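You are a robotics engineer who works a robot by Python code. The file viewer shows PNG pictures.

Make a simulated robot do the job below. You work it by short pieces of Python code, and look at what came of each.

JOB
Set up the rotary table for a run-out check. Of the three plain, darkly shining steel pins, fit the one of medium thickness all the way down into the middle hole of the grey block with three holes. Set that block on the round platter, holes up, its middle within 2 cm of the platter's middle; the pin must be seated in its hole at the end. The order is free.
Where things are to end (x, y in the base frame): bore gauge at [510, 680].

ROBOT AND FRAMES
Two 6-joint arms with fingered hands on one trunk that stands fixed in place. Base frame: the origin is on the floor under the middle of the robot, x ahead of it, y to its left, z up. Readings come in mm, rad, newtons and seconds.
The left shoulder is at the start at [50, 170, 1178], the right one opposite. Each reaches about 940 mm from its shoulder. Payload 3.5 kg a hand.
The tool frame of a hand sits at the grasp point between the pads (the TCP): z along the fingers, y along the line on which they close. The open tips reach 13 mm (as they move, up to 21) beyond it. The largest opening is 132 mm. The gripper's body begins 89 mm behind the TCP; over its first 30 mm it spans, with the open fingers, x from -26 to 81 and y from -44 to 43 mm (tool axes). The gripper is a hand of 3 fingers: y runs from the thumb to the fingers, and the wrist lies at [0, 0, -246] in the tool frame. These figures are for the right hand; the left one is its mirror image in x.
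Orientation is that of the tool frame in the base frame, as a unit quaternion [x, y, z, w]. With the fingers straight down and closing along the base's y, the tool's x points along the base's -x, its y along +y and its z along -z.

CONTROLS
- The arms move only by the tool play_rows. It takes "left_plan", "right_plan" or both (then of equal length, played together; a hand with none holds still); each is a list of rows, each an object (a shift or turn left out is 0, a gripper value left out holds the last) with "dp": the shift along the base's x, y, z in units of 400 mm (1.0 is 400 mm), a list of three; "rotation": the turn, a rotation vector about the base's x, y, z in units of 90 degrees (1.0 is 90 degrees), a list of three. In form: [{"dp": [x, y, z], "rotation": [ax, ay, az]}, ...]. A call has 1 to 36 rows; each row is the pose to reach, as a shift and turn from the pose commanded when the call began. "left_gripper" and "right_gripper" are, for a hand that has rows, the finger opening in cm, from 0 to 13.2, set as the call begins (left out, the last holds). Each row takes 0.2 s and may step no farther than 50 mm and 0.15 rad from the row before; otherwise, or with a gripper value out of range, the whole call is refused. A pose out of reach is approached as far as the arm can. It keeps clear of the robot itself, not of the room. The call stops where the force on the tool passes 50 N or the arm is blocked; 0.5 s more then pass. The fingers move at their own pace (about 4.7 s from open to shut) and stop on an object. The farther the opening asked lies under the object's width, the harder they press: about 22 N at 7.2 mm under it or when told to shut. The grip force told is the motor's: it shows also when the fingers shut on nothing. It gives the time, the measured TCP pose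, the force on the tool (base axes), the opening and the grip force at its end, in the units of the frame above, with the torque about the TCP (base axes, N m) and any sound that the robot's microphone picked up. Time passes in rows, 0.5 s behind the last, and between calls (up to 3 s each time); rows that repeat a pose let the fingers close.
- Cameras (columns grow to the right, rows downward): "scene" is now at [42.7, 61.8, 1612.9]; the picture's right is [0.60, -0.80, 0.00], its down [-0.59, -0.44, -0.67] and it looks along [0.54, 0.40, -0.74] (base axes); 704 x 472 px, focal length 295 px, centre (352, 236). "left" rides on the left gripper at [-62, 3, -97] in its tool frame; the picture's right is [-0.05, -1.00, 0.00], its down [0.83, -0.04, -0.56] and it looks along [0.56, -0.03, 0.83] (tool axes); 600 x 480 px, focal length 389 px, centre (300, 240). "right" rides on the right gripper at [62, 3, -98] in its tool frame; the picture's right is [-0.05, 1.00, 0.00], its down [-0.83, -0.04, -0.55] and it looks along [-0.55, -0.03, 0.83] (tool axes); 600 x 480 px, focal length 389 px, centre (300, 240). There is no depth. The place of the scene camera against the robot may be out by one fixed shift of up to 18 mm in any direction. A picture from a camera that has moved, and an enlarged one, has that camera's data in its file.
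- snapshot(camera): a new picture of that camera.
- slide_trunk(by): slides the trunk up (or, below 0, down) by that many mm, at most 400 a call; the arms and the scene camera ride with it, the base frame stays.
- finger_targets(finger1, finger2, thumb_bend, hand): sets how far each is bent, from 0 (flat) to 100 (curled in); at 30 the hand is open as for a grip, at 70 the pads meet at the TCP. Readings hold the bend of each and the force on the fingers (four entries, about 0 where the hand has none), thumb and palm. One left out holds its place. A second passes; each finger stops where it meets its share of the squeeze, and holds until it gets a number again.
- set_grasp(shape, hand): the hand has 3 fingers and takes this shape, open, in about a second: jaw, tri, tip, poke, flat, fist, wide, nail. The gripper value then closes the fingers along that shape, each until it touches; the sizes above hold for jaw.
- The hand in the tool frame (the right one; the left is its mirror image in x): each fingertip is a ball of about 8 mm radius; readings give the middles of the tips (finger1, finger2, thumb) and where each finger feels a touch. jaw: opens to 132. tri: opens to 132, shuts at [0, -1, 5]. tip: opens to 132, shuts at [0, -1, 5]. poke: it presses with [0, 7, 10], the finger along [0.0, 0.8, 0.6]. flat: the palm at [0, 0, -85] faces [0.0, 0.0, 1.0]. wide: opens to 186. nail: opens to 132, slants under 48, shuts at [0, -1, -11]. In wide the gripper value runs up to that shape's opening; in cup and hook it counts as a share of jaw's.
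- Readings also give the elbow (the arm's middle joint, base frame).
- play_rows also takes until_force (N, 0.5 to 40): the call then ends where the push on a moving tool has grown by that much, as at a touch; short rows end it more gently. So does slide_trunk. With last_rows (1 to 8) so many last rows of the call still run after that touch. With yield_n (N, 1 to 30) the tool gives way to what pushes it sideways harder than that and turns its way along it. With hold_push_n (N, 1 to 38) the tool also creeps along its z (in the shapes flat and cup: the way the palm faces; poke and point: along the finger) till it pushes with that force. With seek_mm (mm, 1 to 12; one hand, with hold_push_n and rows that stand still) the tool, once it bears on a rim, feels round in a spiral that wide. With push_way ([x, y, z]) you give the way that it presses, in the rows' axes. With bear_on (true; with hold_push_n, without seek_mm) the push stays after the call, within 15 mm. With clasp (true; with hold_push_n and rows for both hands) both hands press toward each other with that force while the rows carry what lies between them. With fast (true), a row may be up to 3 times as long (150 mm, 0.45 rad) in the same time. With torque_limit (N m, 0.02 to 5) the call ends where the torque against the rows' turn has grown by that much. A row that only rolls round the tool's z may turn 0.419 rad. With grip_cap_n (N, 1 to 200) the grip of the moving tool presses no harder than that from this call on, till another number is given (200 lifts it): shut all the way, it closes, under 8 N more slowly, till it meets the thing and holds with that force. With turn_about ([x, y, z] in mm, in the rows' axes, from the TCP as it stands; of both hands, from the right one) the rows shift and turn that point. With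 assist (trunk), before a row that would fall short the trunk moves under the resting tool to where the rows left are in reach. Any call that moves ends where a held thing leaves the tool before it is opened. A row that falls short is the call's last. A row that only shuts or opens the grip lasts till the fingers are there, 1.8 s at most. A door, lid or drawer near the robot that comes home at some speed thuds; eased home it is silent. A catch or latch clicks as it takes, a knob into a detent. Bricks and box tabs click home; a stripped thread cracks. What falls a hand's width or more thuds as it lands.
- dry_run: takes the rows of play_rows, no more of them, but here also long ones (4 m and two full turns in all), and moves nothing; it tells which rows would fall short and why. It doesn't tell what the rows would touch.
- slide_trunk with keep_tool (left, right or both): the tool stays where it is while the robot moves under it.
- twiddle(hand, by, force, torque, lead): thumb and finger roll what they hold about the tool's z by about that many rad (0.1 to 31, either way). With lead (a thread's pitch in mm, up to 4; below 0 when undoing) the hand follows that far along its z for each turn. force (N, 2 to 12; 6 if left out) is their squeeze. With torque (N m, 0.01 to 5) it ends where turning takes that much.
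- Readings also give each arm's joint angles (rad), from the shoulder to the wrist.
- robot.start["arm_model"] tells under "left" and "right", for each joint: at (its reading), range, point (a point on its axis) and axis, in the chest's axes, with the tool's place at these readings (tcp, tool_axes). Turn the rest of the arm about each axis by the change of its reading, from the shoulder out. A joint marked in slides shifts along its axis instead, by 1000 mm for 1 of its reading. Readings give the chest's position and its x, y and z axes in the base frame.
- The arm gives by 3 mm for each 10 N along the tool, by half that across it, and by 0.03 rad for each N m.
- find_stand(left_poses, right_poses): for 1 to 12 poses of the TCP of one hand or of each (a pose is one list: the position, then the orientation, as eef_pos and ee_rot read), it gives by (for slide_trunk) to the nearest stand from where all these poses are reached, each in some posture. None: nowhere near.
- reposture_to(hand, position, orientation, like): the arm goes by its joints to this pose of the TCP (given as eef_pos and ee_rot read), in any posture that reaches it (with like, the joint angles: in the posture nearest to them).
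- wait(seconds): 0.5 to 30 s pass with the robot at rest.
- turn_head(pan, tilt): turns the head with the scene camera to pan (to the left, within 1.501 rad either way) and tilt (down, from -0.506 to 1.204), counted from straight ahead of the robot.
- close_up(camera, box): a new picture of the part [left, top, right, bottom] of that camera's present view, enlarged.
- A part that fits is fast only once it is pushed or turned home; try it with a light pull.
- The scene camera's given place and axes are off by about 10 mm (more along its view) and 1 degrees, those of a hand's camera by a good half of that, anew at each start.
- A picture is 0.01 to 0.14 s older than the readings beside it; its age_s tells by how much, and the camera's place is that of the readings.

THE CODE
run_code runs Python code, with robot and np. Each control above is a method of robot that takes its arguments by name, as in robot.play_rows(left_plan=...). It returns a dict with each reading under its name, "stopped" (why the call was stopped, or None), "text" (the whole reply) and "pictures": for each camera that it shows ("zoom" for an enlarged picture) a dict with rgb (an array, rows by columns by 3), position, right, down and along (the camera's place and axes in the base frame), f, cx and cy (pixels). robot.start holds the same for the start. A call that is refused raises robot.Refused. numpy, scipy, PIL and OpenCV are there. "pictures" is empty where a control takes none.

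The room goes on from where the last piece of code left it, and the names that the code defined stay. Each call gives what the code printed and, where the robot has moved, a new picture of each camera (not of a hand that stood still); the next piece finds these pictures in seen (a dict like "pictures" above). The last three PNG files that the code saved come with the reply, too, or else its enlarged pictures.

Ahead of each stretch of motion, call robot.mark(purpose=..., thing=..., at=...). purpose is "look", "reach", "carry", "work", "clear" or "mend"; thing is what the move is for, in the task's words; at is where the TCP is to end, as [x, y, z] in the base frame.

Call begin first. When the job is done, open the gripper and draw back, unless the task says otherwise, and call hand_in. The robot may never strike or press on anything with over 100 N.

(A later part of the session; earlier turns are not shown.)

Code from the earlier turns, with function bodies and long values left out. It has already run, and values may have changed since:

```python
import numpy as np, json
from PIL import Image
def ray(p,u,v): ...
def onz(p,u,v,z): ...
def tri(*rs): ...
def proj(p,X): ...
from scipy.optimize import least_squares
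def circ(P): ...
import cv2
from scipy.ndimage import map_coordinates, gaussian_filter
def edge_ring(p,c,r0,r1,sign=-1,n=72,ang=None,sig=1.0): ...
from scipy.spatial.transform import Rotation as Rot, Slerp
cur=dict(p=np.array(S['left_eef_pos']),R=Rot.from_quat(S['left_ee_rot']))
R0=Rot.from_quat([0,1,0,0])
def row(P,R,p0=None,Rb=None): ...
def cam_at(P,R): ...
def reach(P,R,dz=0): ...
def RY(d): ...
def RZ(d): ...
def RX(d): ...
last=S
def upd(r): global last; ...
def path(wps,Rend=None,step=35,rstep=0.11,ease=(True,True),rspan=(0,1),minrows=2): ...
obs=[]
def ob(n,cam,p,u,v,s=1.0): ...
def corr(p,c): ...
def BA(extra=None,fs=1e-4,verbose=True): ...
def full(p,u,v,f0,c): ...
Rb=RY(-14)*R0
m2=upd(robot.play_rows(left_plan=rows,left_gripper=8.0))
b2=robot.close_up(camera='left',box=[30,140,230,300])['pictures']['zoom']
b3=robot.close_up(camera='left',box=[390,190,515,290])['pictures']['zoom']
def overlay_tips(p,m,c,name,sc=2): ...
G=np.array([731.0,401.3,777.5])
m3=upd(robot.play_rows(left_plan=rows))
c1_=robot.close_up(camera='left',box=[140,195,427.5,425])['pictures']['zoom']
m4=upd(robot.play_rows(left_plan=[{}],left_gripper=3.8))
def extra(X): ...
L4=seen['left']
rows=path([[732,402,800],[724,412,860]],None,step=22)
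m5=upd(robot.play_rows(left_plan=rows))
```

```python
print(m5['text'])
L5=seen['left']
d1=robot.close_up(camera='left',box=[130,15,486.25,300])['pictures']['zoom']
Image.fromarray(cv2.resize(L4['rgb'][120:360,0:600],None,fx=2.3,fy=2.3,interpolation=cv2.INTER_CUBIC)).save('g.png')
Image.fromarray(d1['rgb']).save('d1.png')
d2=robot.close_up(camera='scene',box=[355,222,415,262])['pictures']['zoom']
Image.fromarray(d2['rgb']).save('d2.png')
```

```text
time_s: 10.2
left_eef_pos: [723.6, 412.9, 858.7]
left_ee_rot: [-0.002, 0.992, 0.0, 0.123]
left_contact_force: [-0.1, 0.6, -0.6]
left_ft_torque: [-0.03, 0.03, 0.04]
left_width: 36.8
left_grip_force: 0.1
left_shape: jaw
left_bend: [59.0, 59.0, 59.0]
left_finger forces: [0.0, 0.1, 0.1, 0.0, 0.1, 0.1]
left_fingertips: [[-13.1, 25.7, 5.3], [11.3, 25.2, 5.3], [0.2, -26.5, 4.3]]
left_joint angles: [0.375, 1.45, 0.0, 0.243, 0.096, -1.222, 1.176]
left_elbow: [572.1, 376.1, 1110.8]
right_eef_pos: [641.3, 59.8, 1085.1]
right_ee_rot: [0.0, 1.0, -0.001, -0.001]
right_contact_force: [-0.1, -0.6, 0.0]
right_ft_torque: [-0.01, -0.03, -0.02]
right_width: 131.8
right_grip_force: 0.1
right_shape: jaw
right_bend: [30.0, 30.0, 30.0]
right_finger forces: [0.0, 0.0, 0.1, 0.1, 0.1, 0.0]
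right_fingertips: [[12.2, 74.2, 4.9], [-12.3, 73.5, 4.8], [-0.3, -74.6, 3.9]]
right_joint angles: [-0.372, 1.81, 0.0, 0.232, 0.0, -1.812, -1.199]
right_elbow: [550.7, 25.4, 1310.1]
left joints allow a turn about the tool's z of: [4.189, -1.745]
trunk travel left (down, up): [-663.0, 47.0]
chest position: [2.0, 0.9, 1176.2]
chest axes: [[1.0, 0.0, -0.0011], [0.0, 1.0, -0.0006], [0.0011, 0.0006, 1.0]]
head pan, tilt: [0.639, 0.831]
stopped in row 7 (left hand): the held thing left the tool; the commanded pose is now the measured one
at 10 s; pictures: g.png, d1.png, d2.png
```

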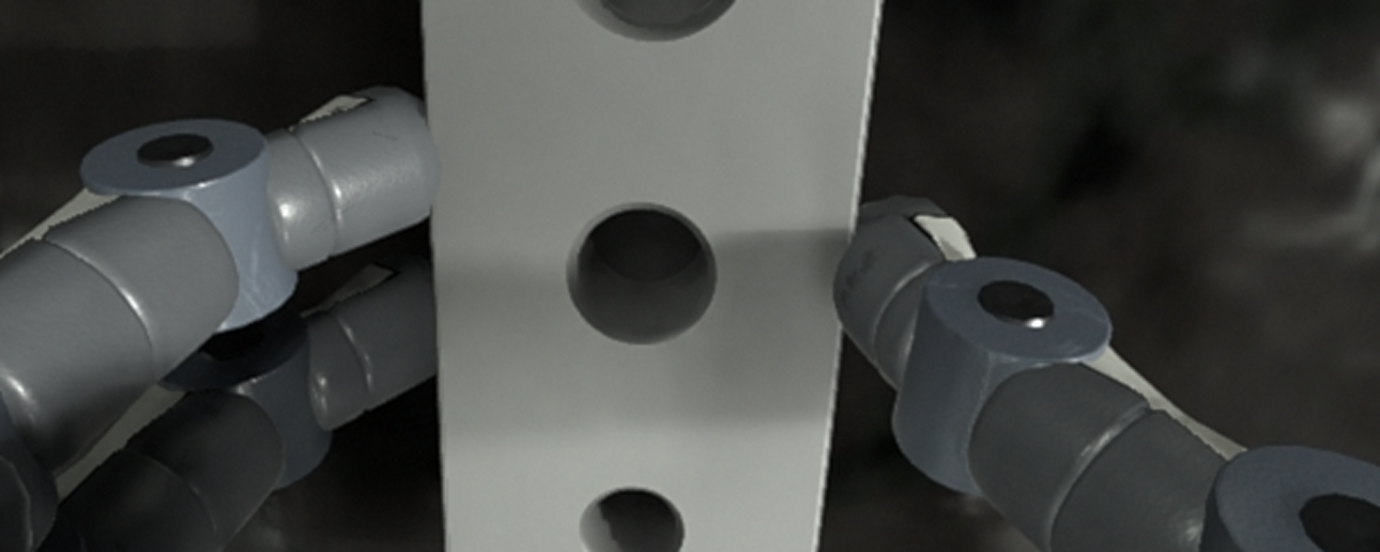

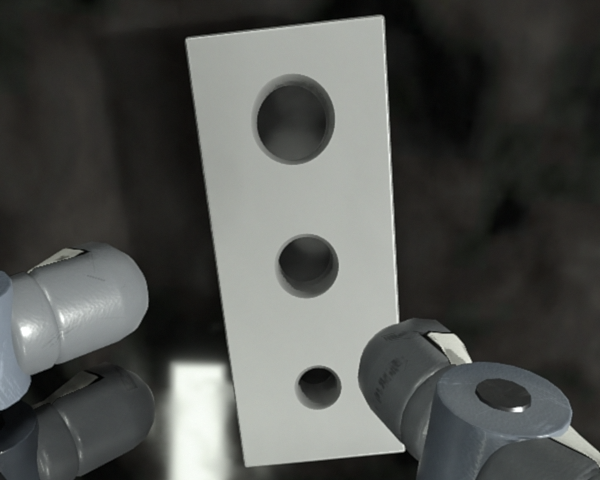

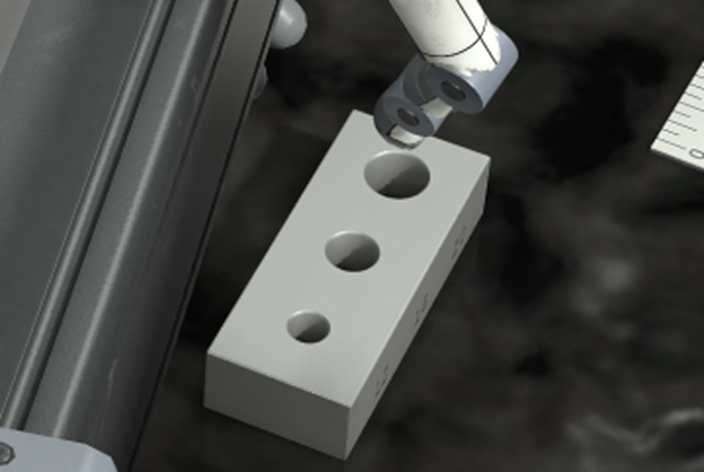

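```python
tipobs=[]
def tob(p,m,i,pts):
    for u,v in pts: tipobs.append(({k:p[k] for k in p if k!='rgb'},np.array(m['left_eef_pos']),Rot.from_quat(m['left_ee_rot']),np.array(m['left_fingertips'][i]),u,v))
tob(b2,m2,0,[(327,140),(303,84),(316,182),(262,54)])
tob(b2,m2,1,[(367,342),(347,293),(356,382),(305,268)])
tob(b3,m2,2,[(128,232),(152,163),(205,113),(143,297)])
tob(d1,m5,0,[(148,295),(137,263),(141,318),(112,245)])
tob(d1,m5,1,[(155,405),(145,377),(148,425)])
tob(d1,m5,2,[(359,372),(370,339),(395,324),(366,400)])
def BA2(extra=None,fs=1e-4,verbose=True,show=None):
    names=sorted({o[0] for o in obs})
    views=sorted({tuple(np.round(o[2]['position'],0)) for o in obs if o[1]!='s'})
    vi=[]
    for v in views:
        if not any(np.linalg.norm(np.array(v)-w)<2.1 for w in vi): vi.append(np.array(v))
    ix=[None if o[1]=='s' else int(np.argmin([np.linalg.norm(o[2]['position']-w) for w in vi])) for o in obs]
    X0=[]
    for n in names:
        rs=[ray(o[2],o[3],o[4]) for o in obs if o[0]==n]
        X0.append(tri(*rs)[0] if len(rs)>1 else rs[0][0]+rs[0][1]*(820-rs[0][0][2])/rs[0][1][2])
    nv=len(vi);o0=22+6*nv
    def unpack(x): return {'s':x[:7],'l':x[7:14],'r':x[14:21]},dict(zip(names,x[o0:].reshape(-1,3))),x[22:o0].reshape(-1,6),x[21]
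    def res(x):
        C,X,V,rb=unpack(x);R=[]
        for (n,cam,p,u,v,s),i in zip(obs,ix):
            c=C[cam] if i is None else C[cam]+np.r_[V[i],0]
            R+=list((proj(corr(p,c),X[n])-[u,v])/p['f']/(0.0006*s))
        for p,P,Rt,t,u,v in tipobs:
            o,d=ray(corr(p,C['l']),u,v);R.append((np.linalg.norm(np.cross(P+Rt.apply(t)-o,d))-8-rb)/1.0)
        R.append(rb/1.0)
        R+=list(C['s'][:3]/12)+list(C['s'][3:6]/0.012)+[C['s'][6]/fs]
        for k in 'lr': R+=list(C[k][:3]/[4,4,7])+list(C[k][3:6]/0.007)+[C[k][6]/fs]
        R+=list(V[:,:3].ravel()/1.2)+list(V[:,3:].ravel()/0.004)
        if extra: R+=extra(X)
        return np.array(R)
    sol=least_squares(res,np.r_[np.zeros(o0),np.ravel(X0)],x_scale='jac')
    C,X,V,rb=unpack(sol.x);cov=np.linalg.pinv(sol.jac.T@sol.jac);sd=np.sqrt(np.diag(cov))
    if verbose:
        print('cost',sol.cost,'rb',rb,'sd l',sd[7:10])
        for k in C: print(k,C[k][:3],np.degrees(C[k][3:6]),round(C[k][6],4))
        for w,v in zip(vi,V): print('view',w,v[:3],np.degrees(v[3:]))
        for i,n in enumerate(names):
            if show is None or n in show: print(n,X[n],sd[o0+3*i:o0+3+3*i],[sol.fun[2*j:2*j+2].round(1).tolist() for j,o in enumerate(obs) if o[0]==n])
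        print('tips',sol.fun[2*len(obs):2*len(obs)+len(tipobs)])
    return C,X
for n,a,b in [('n12',(308,327),(318,388)),('n16',(352,251),(307,266)),('n20',(397,175),(293.5,119)),('nc1',(207,351),(245,467)),('nc2',(354,111),(186,38)),('nc3',(490,156),(384.5,15))]:
    ob(n,'s',d2,*a);ob(n,'l',d1,*b)
def extra(X):
    R=[(X[k][2]-X['B'][2])/0.5 for k in ('A','C','D','E','PC')]
    R+=list((X['PC'][:2]-[510,680])/4)
    R+=[(X[k][2]-X['h16'][2])/0.3 for k in ('h12','c0','c1','n12','n16','n20','nc1','nc2','nc3')]
    R+=[(X['t%d'%i][2]-X['t0'][2])/0.3 for i in range(1,6)]
    R+=[(X['ly1'][2]-X['ly2'][2])/0.5,(X['ly1'][2]-6-X['t0'][2]+2)/1.5]
    R+=[(X['h16'][1]-402.0)/1.0]
    return R
C2,X2=BA2(extra,fs=0.02,show=['h16','pin','PC'])
C,X=BA2(extra)
```

```text
cost 15.422846675195395 rb -0.05078694371461494 sd l [0.62 0.61 2.07]
s [ 13.5  -15.02  -4.5 ] [ 0.53 -0.07  0.57] -0.0008
l [ 6.62 -1.84  5.39] [ 0.16 -0.09 -0.04] 0.001
r [ 1.34 -2.02  0.27] [ 0.19  0.02 -0.08] 0.0042
view [ 419.  545. 1248.] [ 0.29 -0.17  0.05] [ 0.03  0.01 -0.01]
view [ 579.   64. 1184.] [ 0.12 -0.18  0.01] [ 0.06  0.01 -0.03]
view [ 700.  422. 1110.] [-0.73  0.25 -0.12] [-0.   -0.09  0.03]
view [746. 402. 968.] [-0.76 -0.47 -0.09] [ 0.07  0.02 -0.11]
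view [759. 417. 967.] [ 0.18 -0.4  -0.42] [0.04 0.02 0.01]
view [770. 407. 887.] [1.15 0.75 0.59] [-0.06 -0.04  0.01]
PC [509.71 683.34 880.36] [1.74 1.69 2.41] [[0.1, 0.1]]
h16 [733.61 401.84 780.71] [0.91 0.62 2.22] [[0.1, 0.2], [0.2, 0.1], [-0.2, -0.3], [0.0, 0.2]]
pin [467.64 266.7  807.37] [1.42 1.28 2.5 ] [[0.5, 0.0], [-0.2, 0.1]]
tips [-0.8  -1.06 -0.39 -0.66 -0.2   0.47 -0.64  0.97 -0.1   0.13  0.71 -0.2
  1.05 -0.02  1.46 -0.95  0.14  0.32 -0.31 -0.37 -0.03  0.24  0.19]
cost 15.493869617165618 rb -0.0531068116253951 sd l [0.62 0.6  1.8 ]
s [ 13.51 -15.23  -5.49] [ 0.53 -0.07  0.57] -0.0
l [ 6.63 -1.86  5.5 ] [ 0.15 -0.09 -0.04] 0.0
r [ 1.39 -1.87  1.64] [ 0.21 -0.01 -0.07] 0.0
view [ 419.  545. 1248.] [ 0.28 -0.14  0.07] [ 0.02  0.01 -0.  ]
view [ 579.   64. 1184.] [ 0.13 -0.17  0.05] [ 0.07 -0.   -0.02]
view [ 700.  422. 1110.] [-0.73  0.26 -0.07] [ 0.   -0.09  0.03]
view [746. 402. 968.] [-0.76 -0.48 -0.09] [ 0.07  0.02 -0.11]
view [759. 417. 967.] [ 0.18 -0.41 -0.44] [0.04 0.02 0.01]
view [770. 407. 887.] [1.15 0.76 0.54] [-0.06 -0.04  0.01]
A [443.25 592.48 880.46] [1.56 1.32 2.25] [[-0.4, -0.4], [0.1, -0.0]]
B [433.05 571.61 880.45] [1.58 1.28 2.23] [[-0.1, -0.1], [0.0, 0.0]]
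C [529.34 558.42 880.43] [1.25 1.05 2.22] [[0.5, 0.4], [-0.1, 0.0]]
D [395.   662.94 880.46] [1.79 1.44 2.29] [[-0.5, -0.0], [0.1, -0.1]]
E [388.35 769.86 880.42] [2.1  1.94 2.3 ] [[-0.1, 0.1], [0.3, -0.0]]
PC [509.71 683.36 880.49] [1.72 1.65 2.29] [[0.1, 0.1]]
bolt [518.92 217.61 756.07] [1.36 1.33 2.49] [[-0.1, 0.0], [0.0, -0.0]]
c0 [673.99 376.85 780.82] [0.92 0.67 2.2 ] [[0.2, 0.1], [0.3, -0.3], [0.2, 0.3], [-0.3, -0.1]]
c1 [673.78 426.46 780.61] [0.9  0.67 2.2 ] [[-0.7, -0.7], [-0.3, -0.1], [0.7, -0.3], [-0.2, 0.3]]
h12 [697.6  401.75 781.02] [0.89 0.63 2.2 ] [[0.2, 0.1], [-0.3, 0.3], [-0.7, 0.3], [0.5, -0.3]]
h16 [733.63 401.84 780.8 ] [0.89 0.62 2.2 ] [[0.1, 0.2], [0.2, 0.1], [-0.2, -0.3], [0.0, 0.2]]
ly1 [300.42 389.3  759.93] [1.92 1.69 2.6 ] [[0.0, -0.1], [0.3, 0.2], [-0.3, -0.2]]
ly2 [300.51 334.54 759.91] [1.92 1.76 2.61] [[0.2, 0.1], [-0.5, -0.3], [0.3, 0.2]]
n12 [694.39 394.43 780.8 ] [1.   0.77 2.21] [[-0.0, -0.0], [0.0, -0.0]]
n16 [730.04 400.   780.82] [0.96 0.74 2.21] [[0.1, 0.2], [-0.0, -0.0]]
n20 [767.52 405.91 780.81] [1.01 0.76 2.22] [[-0.1, 0.1], [0.0, -0.0]]
nc1 [667.47 415.   780.76] [1.07 0.8  2.21] [[0.3, -0.2], [-0.0, 0.1]]
nc2 [784.64 433.5  780.77] [1.05 0.82 2.22] [[-0.3, -0.5], [0.1, 0.0]]
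nc3 [792.44 385.01 780.86] [1.1  0.81 2.22] [[-0.2, 0.7], [-0.0, -0.1]]
pin [467.62 266.66 807.5 ] [1.42 1.27 2.38] [[0.5, 0.0], [-0.2, 0.1]]
screw [487.62 244.68 756.72] [1.39 1.33 2.49] [[-0.2, 0.0], [0.1, -0.0]]
t0 [880.36 314.55 755.93] [2.79 1.27 2.99] [[0.1, -0.4], [-0.0, -0.1]]
t1 [919.88 318.77 755.94] [3.03 1.35 3.  ] [[-0.1, -0.1], [-0.1, -0.0]]
t2 [959.55 322.92 755.95] [3.3  1.45 3.  ] [[-0.3, -0.2], [-0.2, -0.0]]
t3 [860.27 262.78 755.93] [2.7  1.22 3.01] [[0.3, 0.4], [0.2, 0.1]]
t4 [989.47 277.01 755.93] [3.54 1.48 3.01] [[0.1, 0.1], [0.1, 0.0]]
t5 [851.21 352.41 755.93] [2.65 1.34 3.  ] [[0.0, 0.0], [0.0, 0.0]]
tips [-0.79 -1.06 -0.38 -0.65 -0.21  0.47 -0.64  0.97 -0.1   0.13  0.7  -0.2
  1.05 -0.02  1.46 -0.95  0.14  0.32 -0.31 -0.37 -0.03  0.24  0.19]
at 10 s; pictures: none, as the robot has not moved
```

```python
Rb=RZ(8.9)*RY(-11.5)*R0
G=np.array([728.0,399.7,767.0])
print(reach(G-[0,0,6],Rb))
robot.mark(purpose='mend',thing='grey block with three holes',at=G.tolist())
rows=path([G+[0,0,33]],Rb,step=13,minrows=6)
print(len(rows))
m6=upd(robot.play_rows(left_plan=rows,left_gripper=7.2))
```

```text
689.4678041847002
7
t 12.0 stop None pos [728.2, 397.0, 798.6] rot [  0.8  -11.6    8.62] F [-1.1, -0.3, 0.8] T [-0.03, -0.01, 0.04] w 70.9 g 0.0 chest [2.1, 0.9, 1176.1]
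at 12 s; pictures: scene, left
```

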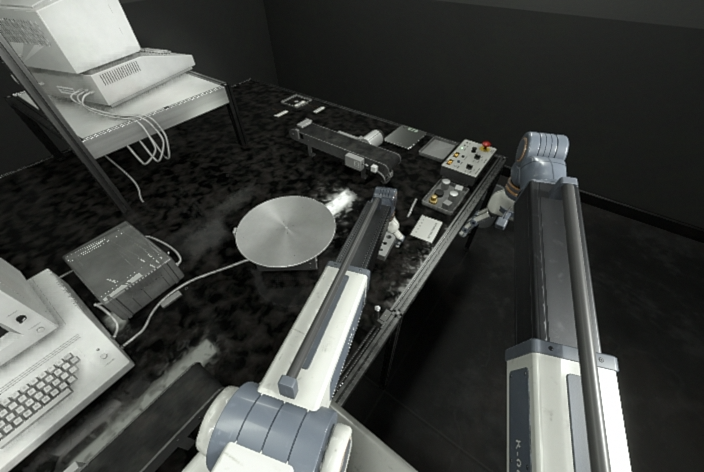

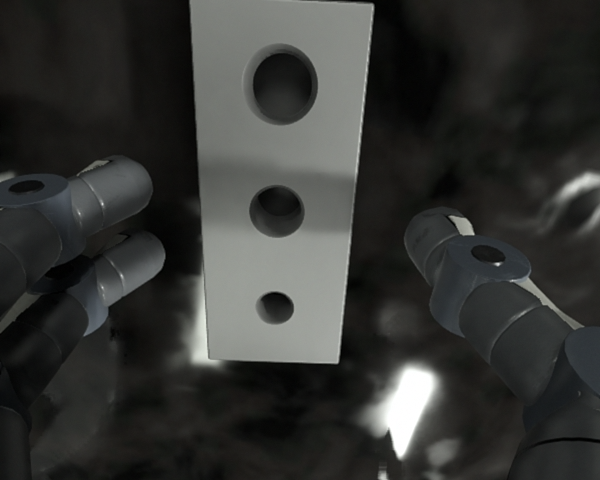

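```python
p=corr(seen['left'],C['l'])
h=onz(p,277,211.5,780);print(h,onz(p,208,359,780),onz(p,339,363,780))
dxy=np.array([h[0]-2.0-cur['p'][0],h[1]-0.3-cur['p'][1]]);print(dxy)
zs=[-5,-10,-15,-20,-25,-28,-30.5,-33,-35,-37,-39]
rows=[{'dp':[dxy[0]*min(1,(i+1)/3)/400,dxy[1]*min(1,(i+1)/3)/400,z/400]} for i,z in enumerate(zs)]
rows.append({'dp':[dxy[0]/400,dxy[1]/400,(zs[-1]+2.5)/400]})
m7=upd(robot.play_rows(left_plan=rows,until_force=3.0,last_rows=1))
print(m7['text'])
```

```text
[729.47 400.35 780.  ] [666.3  415.57 780.  ] [674.15 366.03 780.  ]
[-0.73  3.05]
t 15.1 stop None pos [726.6, 401.0, 769.5] rot [  0.8  -11.72   8.62] F [0.2, 0.3, -1.3] T [-0.02, -0.02, 0.03] w 71.4 g 0.0 chest [2.1, 0.9, 1176.1]
time_s: 15.1
left_eef_pos: [726.6, 401.0, 769.5]
left_ee_rot: [-0.075, 0.992, 0.007, 0.102]
left_contact_force: [0.2, 0.3, -1.3]
left_ft_torque: [-0.02, -0.02, 0.03]
left_width: 71.4
left_grip_force: 0.0
left_shape: jaw
left_bend: [49.0, 48.0, 48.0]
left_finger forces: [0.0, 0.1, 0.0, 0.0, 0.0, 0.0]
left_fingertips: [[-11.8, 43.2, 4.4], [11.7, 44.0, 5.6], [0.1, -45.4, 4.3]]
left_joint angles: [0.344, 1.326, 0.0, 0.265, 0.044, -1.126, 1.365]
left_elbow: [583.9, 359.8, 1036.0]
right_eef_pos: [641.3, 59.7, 1085.4]
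right_ee_rot: [0.0, 1.0, -0.001, -0.001]
right_contact_force: [0.6, 0.9, 0.5]
right_ft_torque: [-0.03, 0.01, -0.01]
right_width: 131.8
right_grip_force: 0.0
right_shape: jaw
right_bend: [30.0, 30.0, 30.0]
right_finger forces: [0.0, 0.0, 0.1, 0.0, 0.1, 0.1]
right_fingertips: [[12.2, 74.2, 4.9], [-12.3, 73.5, 4.8], [-0.3, -74.6, 3.9]]
right_joint angles: [-0.372, 1.81, 0.0, 0.232, 0.0, -1.812, -1.199]
right_elbow: [548.2, 25.2, 1313.5]
left joints allow a turn about the tool's z of: [4.363, -1.571]
a touch in row 10; it went on from row 12
trunk travel left (down, up): [-663.0, 47.0]
chest position: [2.1, 0.9, 1176.1]
chest axes: [[1.0, 0.0, -0.0012], [0.0, 1.0, -0.0006], [0.0012, 0.0006, 1.0]]
head pan, tilt: [0.639, 0.831]
at 15 s; pictures: scene, left
```

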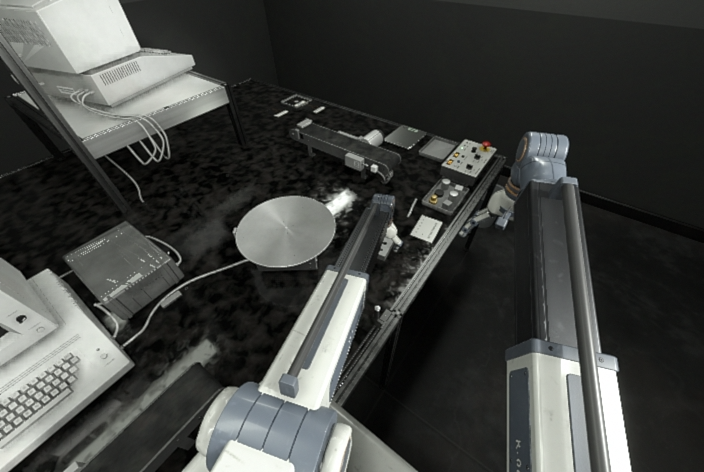

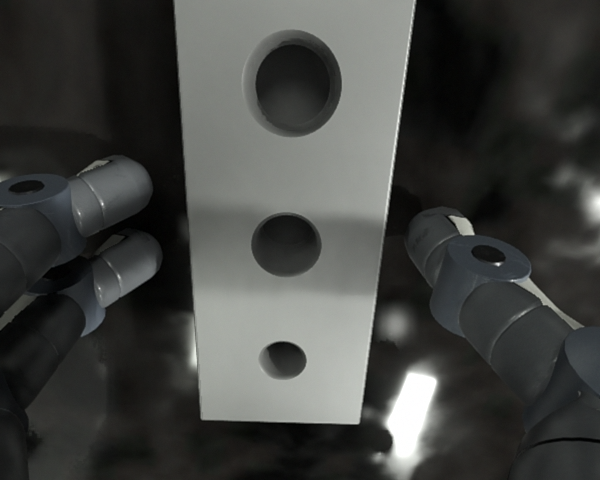

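```python
m8=upd(robot.play_rows(left_plan=[{}],left_gripper=0))
print(m8.get('left_touch'),m8['left_finger forces'],m8['left_fingertips'])
L8=m8['pictures'].get('left') or robot.snapshot(camera='left')['pictures']['left']
Image.fromarray(L8['rgb']).save('l8.png')
if m8['left_grip_force']>15:
    robot.mark(purpose='carry',thing='grey block with three holes',at=[510,682,898])
    m9=upd(robot.play_rows(left_plan=[{'dp':[0,0,z/400]} for z in (2,6,11,15)]))
    print(m9.get('left_touch'),m9['left_finger forces'],m9['left_fingertips'])
```

```text
t 16.9 stop None pos [726.9, 400.7, 769.2] rot [  0.8  -11.72   8.62] F [0.5, -0.6, 0.3] T [0.05, 0.0, 0.02] w 44.7 g 22.1 chest [2.7, 0.4, 1176.9]
[[-12.4, 23.2, 4.8], [11.2, 22.8, 4.5], [0.1, -27.6, 4.0]] [10.2, 9.6, 0.1, 0.0, 20.5, 0.0] [[-12.0, 28.8, 4.6], [12.3, 29.1, 5.0], [0.2, -32.8, 3.4]]
t 18.2 stop None pos [728.1, 402.3, 784.3] rot [  0.8  -11.6    8.62] F [-0.4, 0.3, -12.0] T [0.05, 0.04, 0.03] w 43.2 g 22.3 chest [1.9, 0.6, 1177.6]
[[-12.7, 23.9, 4.9], [12.0, 23.9, 5.2], [-0.2, -26.6, 4.3]] [10.1, 9.4, 0.0, 0.0, 19.6, 0.0] [[-11.5, 28.6, 6.4], [12.3, 29.1, 5.0], [0.2, -32.8, 3.4]]
at 18 s; pictures: scene, left, l8.png
```

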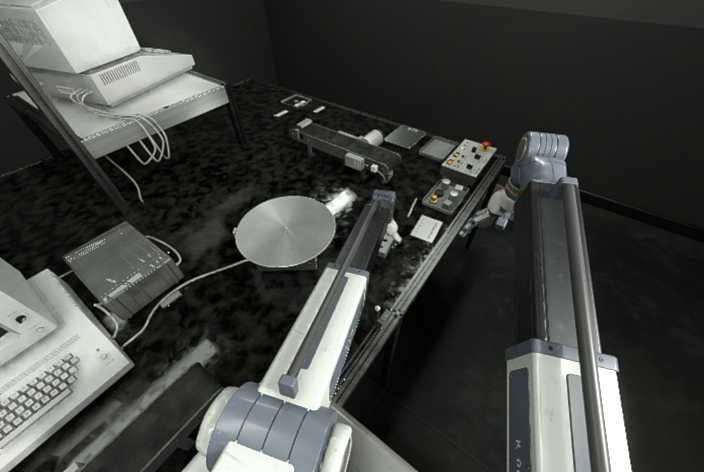

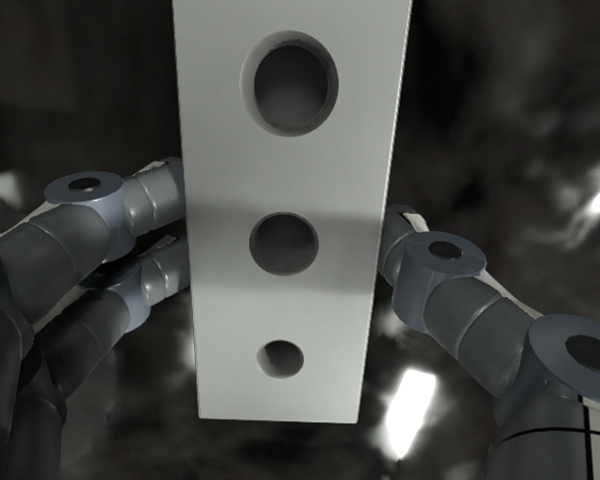

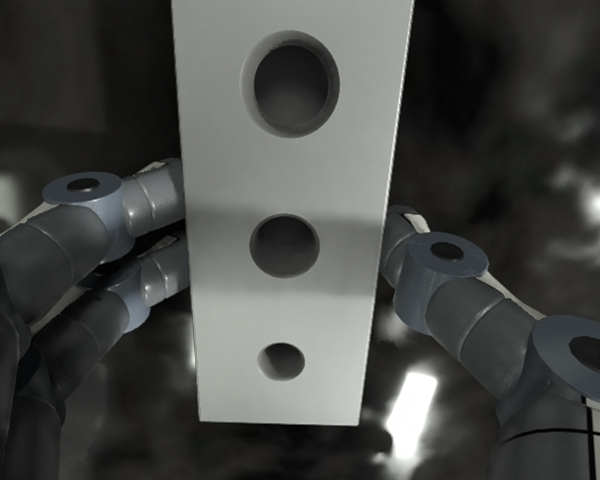

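```python
def blockfeat(p):
    g=p['rgb'].astype(float).mean(2)
    E=edge_ring(p,(284,244),26,42,sign=1); e=cv2.fitEllipse(E.astype(np.float32))
    col=gaussian_filter(g,1)[395:450,270:290].mean(1); d=-np.gradient(col); i=np.argmax(d); w=d[i-2:i+3]
    return np.round([e[0][0],e[0][1],e[1][0],e[1][1],395+(w*np.arange(i-2,i+3)).sum()/w.sum()],2)
print(blockfeat(L8),blockfeat(m9['pictures']['left']) if m9['pictures'] else None,blockfeat(seen['left']))
sn=robot.snapshot(camera='left');print(sn.get('time_s'),blockfeat(sn['pictures']['left']))
rows=path([[724,408,822]],None,step=11)
print(len(rows))
m10=upd(robot.play_rows(left_plan=rows))
print(m10.get('left_touch'),m10['left_finger forces'],m10['left_fingertips'])
print(blockfeat(robot.snapshot(camera='left')['pictures']['left']))
```

```text
[284.65 246.04  64.13  70.53 423.25] None [283.87 243.95  63.87  69.73 420.79]
None [283.86 244.    63.72  69.87 420.79]
6
t 19.6 stop None pos [723.8, 408.2, 821.9] rot [  0.8  -11.6    8.73] F [0.1, 0.5, -11.3] T [0.01, -0.03, -0.01] w 43.1 g 22.3 chest [1.9, 0.7, 1177.6]
[[-12.5, 24.0, 5.4], [12.3, 24.1, 5.2], [-0.3, -26.3, 3.6]] [10.1, 9.7, 0.0, 0.0, 19.6, 0.0] [[-11.5, 28.6, 6.4], [12.3, 29.1, 5.0], [0.2, -32.8, 3.4]]
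[283.84 244.    63.7   69.69 420.77]
at 20 s; pictures: scene, left
```

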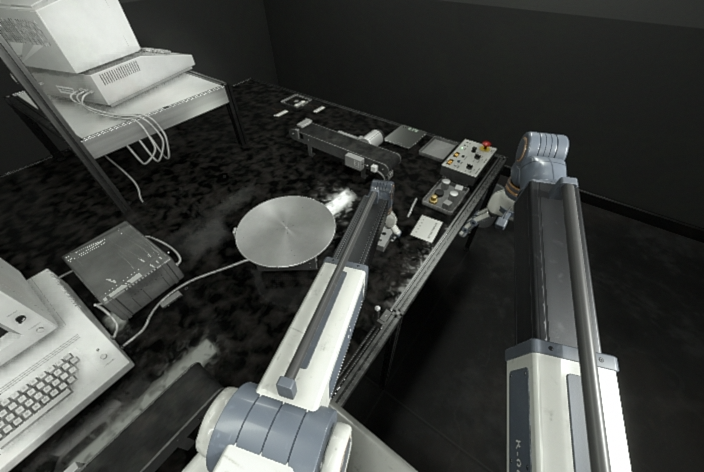

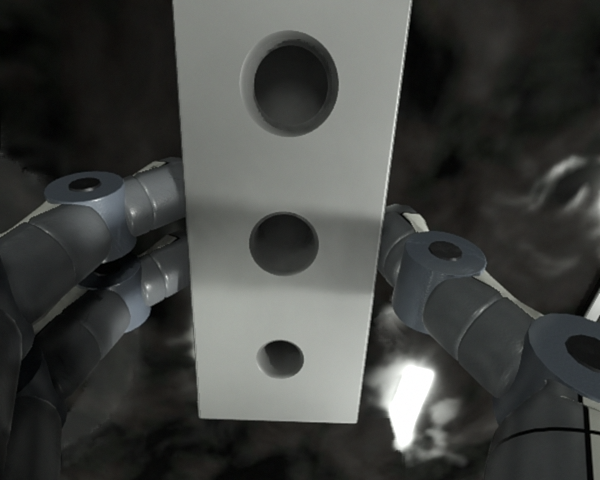

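```python
robot.mark(purpose='carry',thing='grey block with three holes',at=[507.5,682.7,898])
rows=path([[702,438,893],[640,515,935],[560,617,936],[507.5,682.7,916]],None,step=20)
print(len(rows),robot.dry_run(left_plan=rows)['text'])
m11=upd(robot.play_rows(left_plan=rows))
print(m11.get('left_touch'),m11['left_finger forces'],m11['left_fingertips'])
print(blockfeat(robot.snapshot(camera='left')['pictures']['left']))
```

```text
23 every row is in reach
left fingertips at the last pose, as now bent (base frame): [[516.0, 712.0, 913.0], [492.0, 709.0, 909.0], [513.0, 650.0, 913.0]]
t 25.4 stop None pos [506.3, 681.6, 918.3] rot [  0.8  -11.49   8.73] F [-0.2, -0.3, -11.8] T [0.01, 0.05, 0.0] w 43.0 g 22.4 chest [2.7, 2.7, 1176.3]
[[-11.8, 24.1, 5.5], [11.6, 24.2, 5.1], [-0.3, -25.9, 4.5]] [10.0, 9.7, 0.1, 0.0, 19.7, 0.0] [[-11.5, 28.6, 6.4], [12.3, 29.1, 5.0], [0.2, -32.8, 3.4]]
[284.36 244.7   60.77  69.89 427.38]
at 25 s; pictures: scene, left
```

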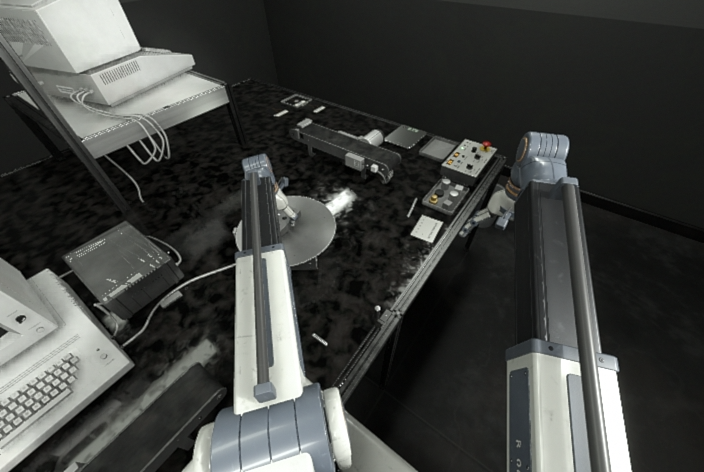

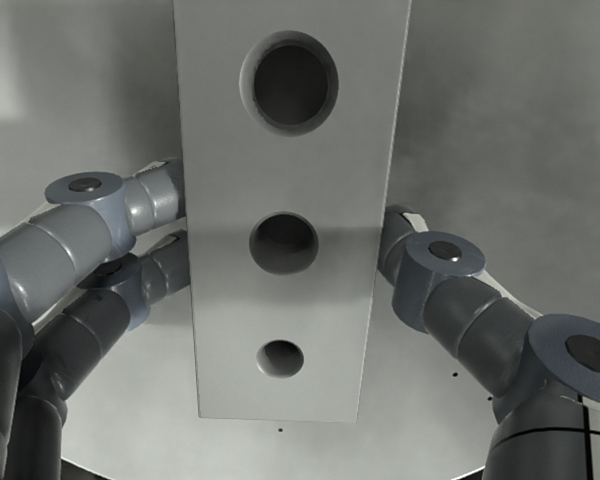

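```python
L11=seen['left'];p=corr(L11,C['l'])
e=[]
for n,uv in (('D',(280.5,430)),('A',(455,375))):
    q=onz(p,*uv,880);print(n,q,X[n]);e.append(np.linalg.norm(q[:2]-X[n][:2]))
if max(e)<6:
    zs=[-4,-9,-13,-16,-18,-19.5,-21,-22.5,-24,-25.5,-27,-28.5,-30]
    rows=[{'dp':[1.0/400,1.0/400,z/400]} for z in zs]
    m12=upd(robot.play_rows(left_plan=rows,until_force=9.5))
    print(m12.get('left_touch'),m12['left_finger forces'])
```

```text
D [394.49 663.26 880.  ] [395.   662.94 880.46]
A [442.33 591.94 880.  ] [443.25 592.48 880.46]
t 27.9 stop stopped in row 10 (left hand): the force on the tool changed by as much as was asked; the commanded pose now lies on the row's line, as far along as the tool got pos [508.5, 681.2, 897.8] rot [  0.8  -11.49   8.85] F [-0.8, -0.6, -9.4] T [0.02, 0.01, -0.01] w 43.7 g 21.7 chest [2.5, 2.5, 1176.2]
[[-12.2, 23.0, 5.3], [12.1, 22.8, 5.2], [-0.2, -27.1, 4.3]] [11.2, 9.8, 0.0, 0.0, 21.0, 0.0]
at 28 s; pictures: scene, left
```

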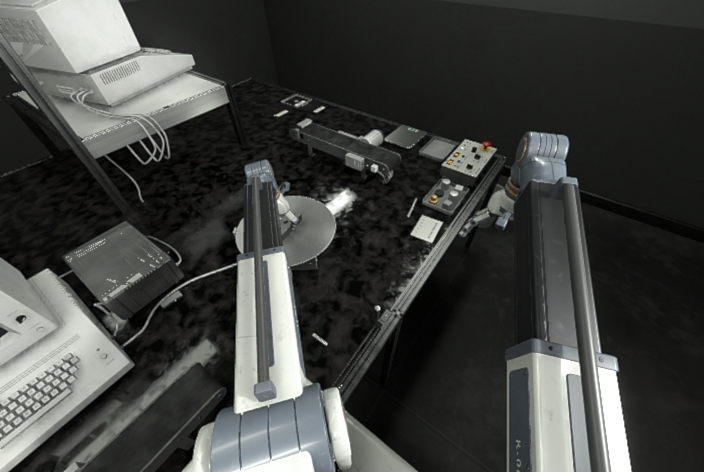

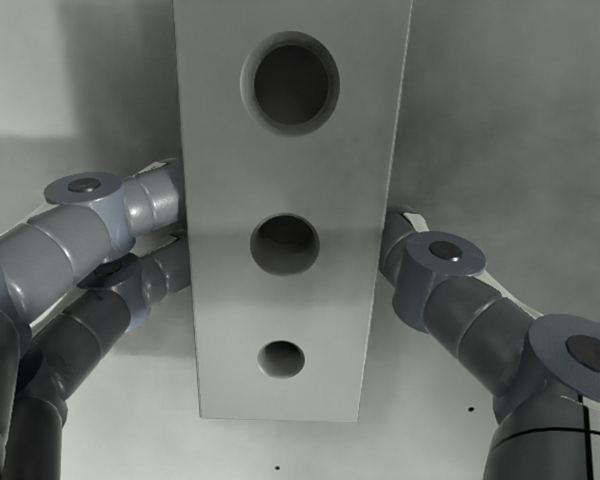

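```python
robot.mark(purpose='clear',thing='grey block with three holes',at=[508,681,897])
m13=upd(robot.play_rows(left_plan=[{'dp':[0,0,-0.7/400]}]*4,left_gripper=7.0))
print(m13.get('left_touch'),m13['left_finger forces'],m13['left_fingertips'])
```

```text
t 30.4 stop None pos [508.7, 682.7, 895.7] rot [  0.92 -11.6    8.62] F [-0.4, -0.5, -0.3] T [0.01, -0.02, 0.0] w 70.2 g 0.1 chest [1.1, 1.1, 1177.1]
None [0.1, 0.0, 0.0, 0.0, 0.0, 0.0] [[-11.9, 43.0, 4.3], [11.9, 43.6, 5.4], [-0.5, -44.2, 3.8]]
at 30 s; pictures: scene, left
```

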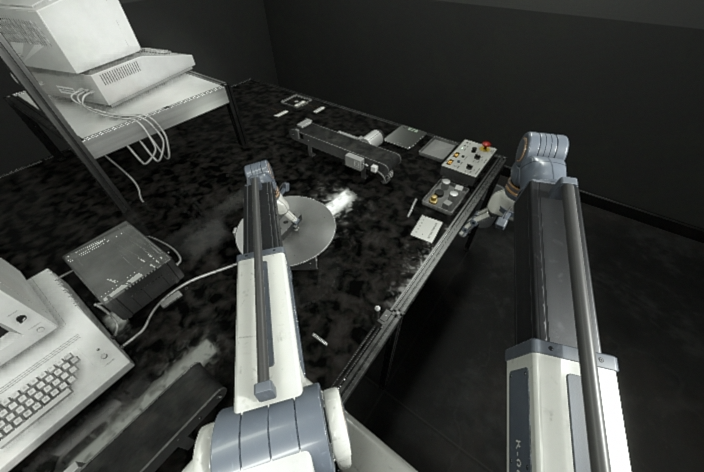

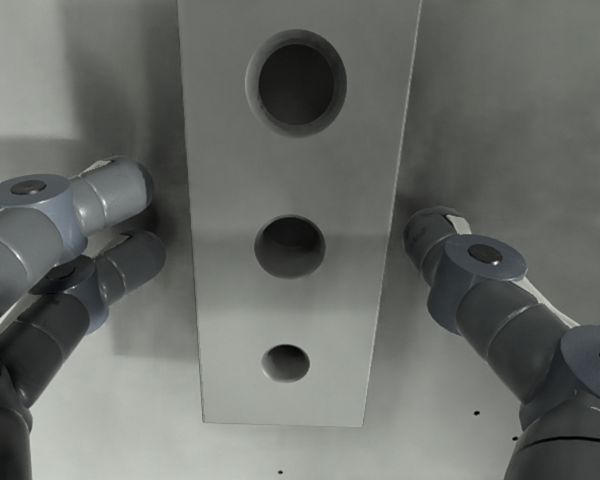

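```python
L13=seen['left'];p=corr(L13,C['l'])
e1=robot.close_up(camera='left',box=[140,200,427.5,430])['pictures']['zoom']
e2=robot.close_up(camera='left',box=[215,20,377.5,150])['pictures']['zoom']
for z in (906,908): print([onz(p,*uv,z) for uv in ((290,246.5),(286,363.5),(203,422),(363,427))])
robot.mark(purpose='clear',thing='grey block with three holes',at=[508,680,950])
rows=path([[508.5,682,925],[507,676,952]],None,step=24,ease=(True,False))
print(len(rows))
m14=upd(robot.play_rows(left_plan=rows))
Rp=RZ(8.7)*R0
PG=np.array([467.6,264.5,800])
robot.mark(purpose='reach',thing='steel pin of medium thickness',at=PG.tolist())
rows=path([[497,560,962],[481,400,942],[471,295,888],[467.8,264.5,850]],Rp,step=44)
print(len(rows),robot.dry_run(left_plan=rows)['text'])
m15=upd(robot.play_rows(left_plan=rows,left_gripper=4.2))
print(m15['left_fingertips'])
```

```text
[array([510.91, 680.56, 906.  ]), array([474.2 , 674.59, 906.  ]), array([446.87, 695.87, 906.  ]), array([454.47, 645.95, 906.  ])]
[array([511.75, 680.7 , 908.  ]), array([475.83, 674.85, 908.  ]), array([449.1 , 695.67, 908.  ]), array([456.53, 646.84, 908.  ])]
4
t 31.6 stop None pos [507.0, 676.0, 953.2] rot [  1.03 -11.6    8.73] F [0.1, -0.1, -0.1] T [0.0, 0.0, -0.04] w 70.2 g 0.1 chest [1.0, 1.0, 1177.1]
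13 every row is in reach
left fingertips at the last pose, as now bent (base frame): [[473.0, 309.0, 844.0], [449.0, 305.0, 844.0], [474.0, 221.0, 845.0]]
t 35.2 stop None pos [466.9, 264.9, 848.9] rot [0.   0.   9.06] F [0.8, 0.0, 0.6] T [0.0, 0.04, 0.0] w 41.6 g 0.2 chest [1.3, 0.0, 1177.3]
[[-12.1, 28.9, 4.6], [12.5, 27.7, 5.2], [-0.2, -29.1, 3.9]]
at 35 s; pictures: scene, left, 078_zoom.png, 079_zoom.png
```

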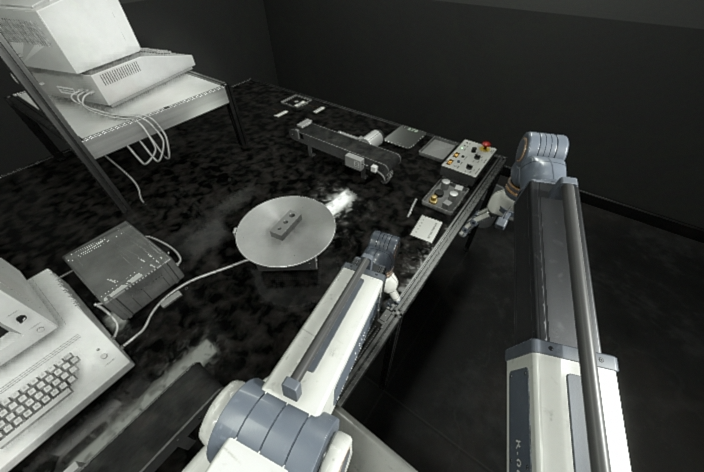

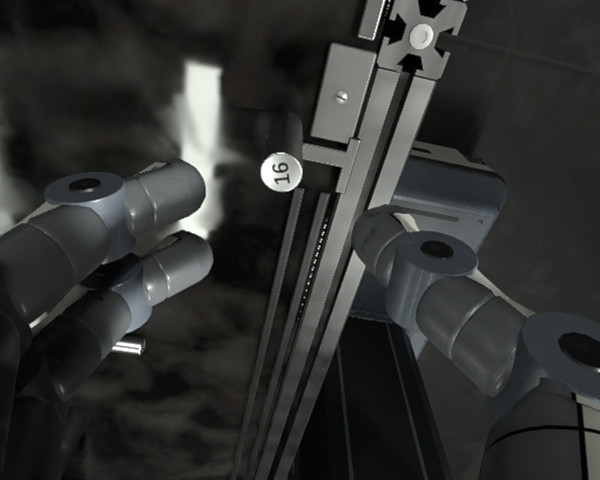

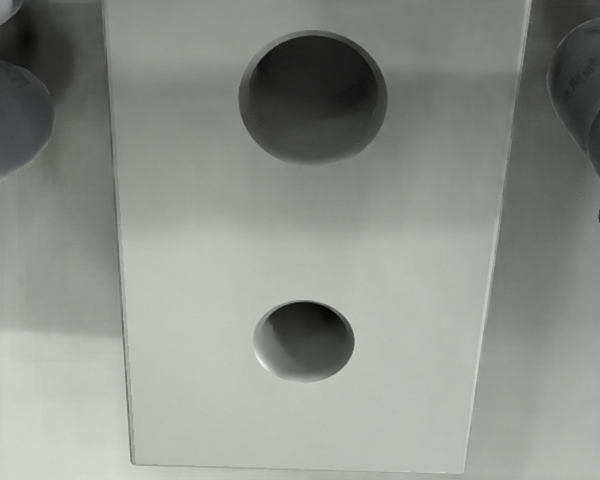

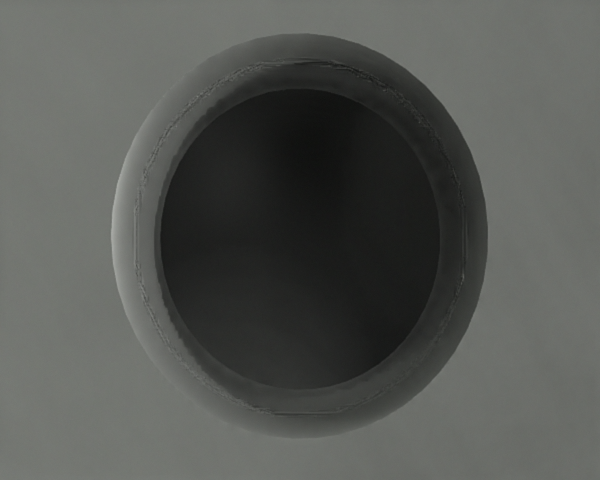

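```python
L15=seen['left']
f1=robot.close_up(camera='left',box=[220,100,345,200])['pictures']['zoom']
f2=robot.close_up(camera='left',box=[300,0,462.5,130])['pictures']['zoom']
f3=robot.close_up(camera='scene',box=[253,203,319,247])['pictures']['zoom']
E=edge_ring(f1,((281.5-220)*4.8,(172-100)*4.8),85,115)
p=corr(f1,C['l'])
for z in (802,804,806,808): print(z,circ([onz(p,u,v,z) for u,v in E]))
print(cv2.fitEllipse(E.astype(np.float32)))
```

```text
802 (array([465.76, 265.72]), np.float64(7.902286218496353), np.float64(0.11396463099104272))
804 (array([466.65, 265.8 ]), np.float64(7.788911681646455), np.float64(0.11232957413564497))
806 (array([467.53, 265.88]), np.float64(7.675537144801457), np.float64(0.11069451728018423))
808 (array([468.42, 265.96]), np.float64(7.562162607948108), np.float64(0.10905946042478884))
((294.9663391113281, 347.4574890136719), (182.86279296875, 196.7399139404297), 97.22537994384766)
at 35 s; pictures: 084_zoom.png, 085_zoom.png, 086_zoom.png
```

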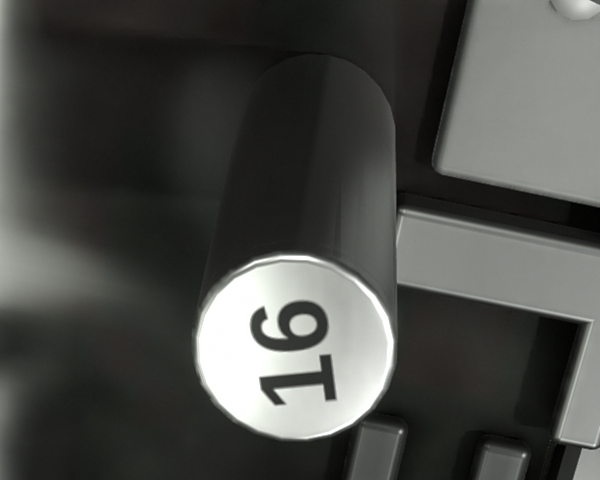

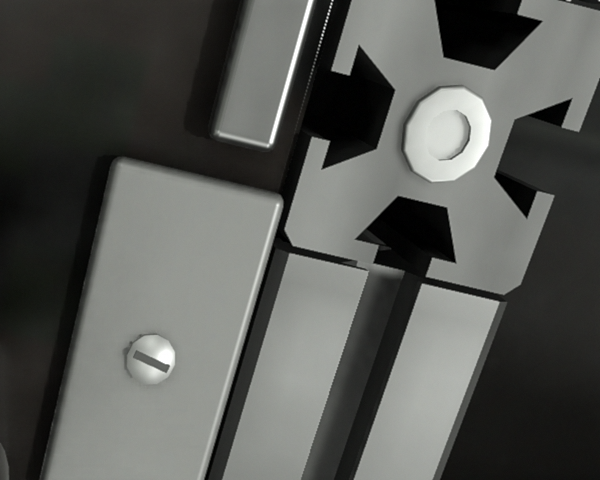

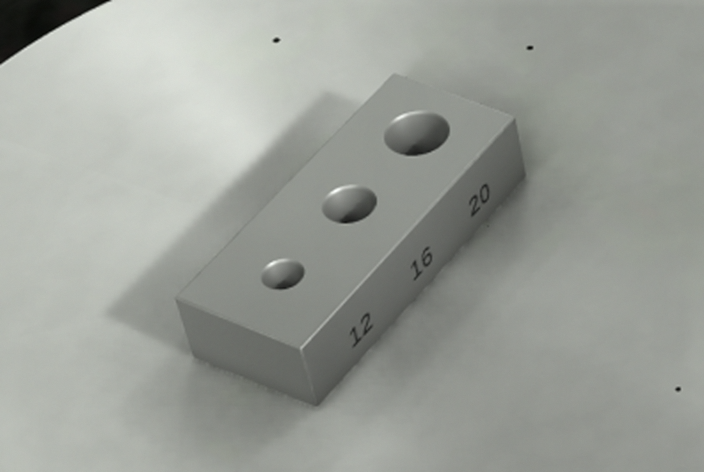

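```python
print('base',circ([onz(p,u,v,751.5) for u,v in [(245,100),(262,76),(290,58),(325,53),(360,67),(385,97),(395,135)]]))
ps_=corr(f3,C['s']);print('hole by scene',onz(ps_,350,204,908),'platter middle',X['PC'])
PG=np.array([467.8,263.8,799.5])
robot.mark(purpose='reach',thing='steel pin of medium thickness',at=PG.tolist())
rows=path([PG],None,step=16)
m16=upd(robot.play_rows(left_plan=rows,left_gripper=3.0))
print(m16['left_fingertips'])
g1=robot.close_up(camera='left',box=[170,140,420,340])['pictures']['zoom']
```

```text
base (array([467.55, 265.82]), np.float64(7.92193363326408), np.float64(0.06429374131776754))
hole by scene [510.74 680.83 908.  ] platter middle [509.71 683.36 880.49]
t 36.5 stop None pos [468.6, 264.6, 799.4] rot [0.   0.   9.06] F [-0.6, -0.4, 0.9] T [0.03, -0.01, 0.03] w 28.5 g 0.1 chest [1.3, 0.0, 1177.3]
[[-12.3, 23.3, 4.8], [12.2, 23.0, 5.9], [-0.2, -23.9, 3.8]]
at 37 s; pictures: scene, left, 088_zoom.png
```

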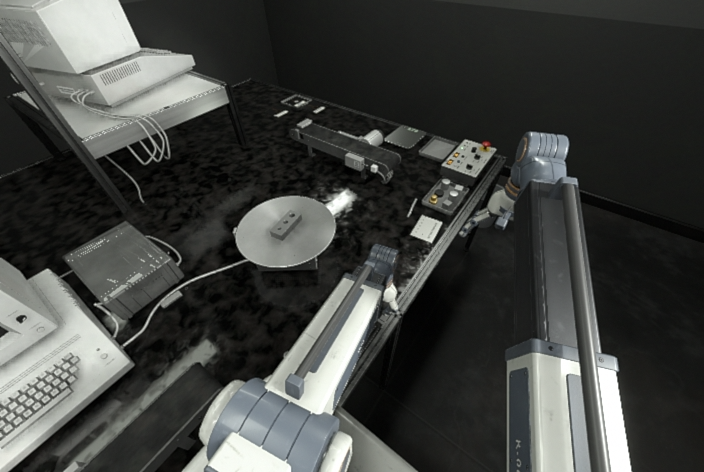

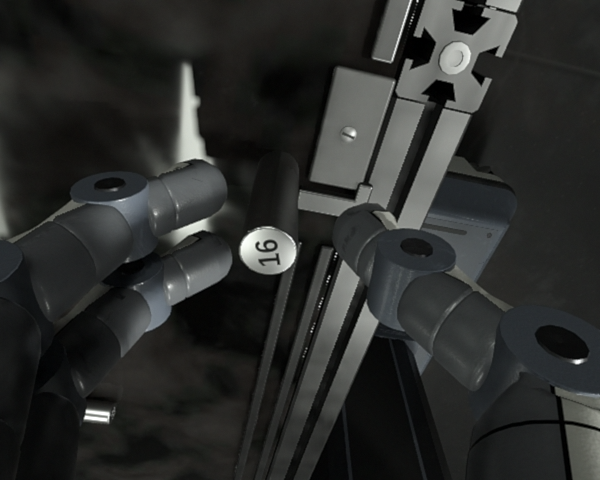

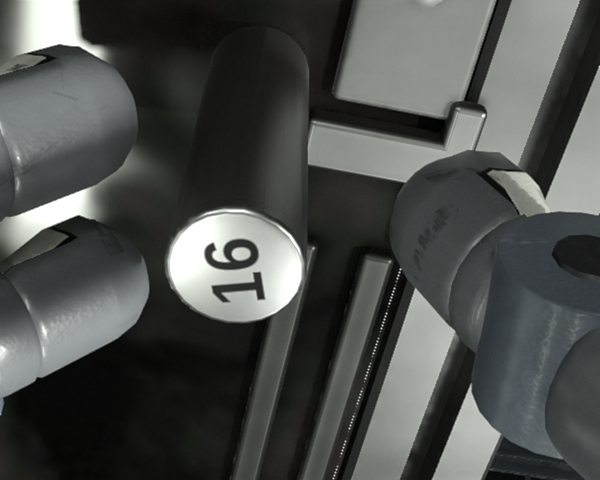

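```python
def tool(W,m=None):
    m=last if m is None else m
    return Rot.from_quat(m['left_ee_rot']).inv().apply(np.array(W)-m['left_eef_pos'])
p=corr(g1,C['l'])
E=edge_ring(g1,(236,265),50,76)
for z in (804,806,808):
    c,rad,sd=circ([onz(p,u,v,z) for u,v in E]);print(z,c,rad,sd,tool([*c,z]))
c,rad,sd=circ([onz(p,u,v,751.5) for u,v in [(213,55),(225,38),(245,28),(265,26),(290,35),(305,53),(310,72)]]);print(c,rad,sd,tool([*c,751.5]))
def ballfit(p,pts,t0,m):
    P=np.array(m['left_eef_pos']);R=Rot.from_quat(m['left_ee_rot'])
    def f(x):
        W=P+R.apply([x[0],x[1],t0[2]])
        return [np.linalg.norm(np.cross(W-ray(p,u,v)[0],ray(p,u,v)[1]))-8 for u,v in pts]
    return least_squares(f,t0[:2]).x
print(ballfit(p,[(137,115),(122,72),(128,148),(90,50)],[-12,23,5],m16),ballfit(p,[(149,285),(135,243),(140,315),(100,222)],[12,23,5],m16),ballfit(p,[(389,222),(403,185),(432,163),(398,260)],[0,-23,4],m16))
```

```text
804 [466.43 267.02] 7.836830654442241 0.1346816955066151 [ 1.76  2.73 -4.6 ]
806 [467.86 267.12] 7.65814753041181 0.13161089467343676 [ 0.34  2.6  -6.6 ]
808 [469.29 267.22] 7.479464406381275 0.1285400938402366 [-1.09  2.48 -8.6 ]
[467.68 266.79] 8.049839177035025 0.05022136409609717 [ 0.56  2.31 47.9 ]
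[-12.06  22.95] [11.83 22.61] [  0.17 -23.38]
at 37 s; pictures: none, as the robot has not moved
```

```python
m17=upd(robot.play_rows(left_plan=[{}],left_gripper=0,grip_cap_n=12))
print(m17.get('left_touch'),m17['left_finger forces'],m17['left_fingertips'])
g2=robot.close_up(camera='left',box=[170,140,420,340])['pictures']['zoom']
```

```text
t 38.0 stop None pos [468.6, 264.6, 799.6] rot [0.   0.   9.06] F [-0.1, 1.0, 0.8] T [0.0, 0.04, -0.02] w 5.2 g 8.5 chest [1.3, 0.0, 1177.3]
[[-6.9, 8.1, 4.3], [7.1, 5.7, 5.5], [-0.7, -5.3, 3.9]] [4.1, 4.7, 0.1, 0.0, 7.5, 0.0] [[-11.7, 10.8, 4.8], [12.2, 8.8, 5.6], [-0.2, -12.8, 4.7]]
at 38 s; pictures: scene, left, 091_zoom.png
```

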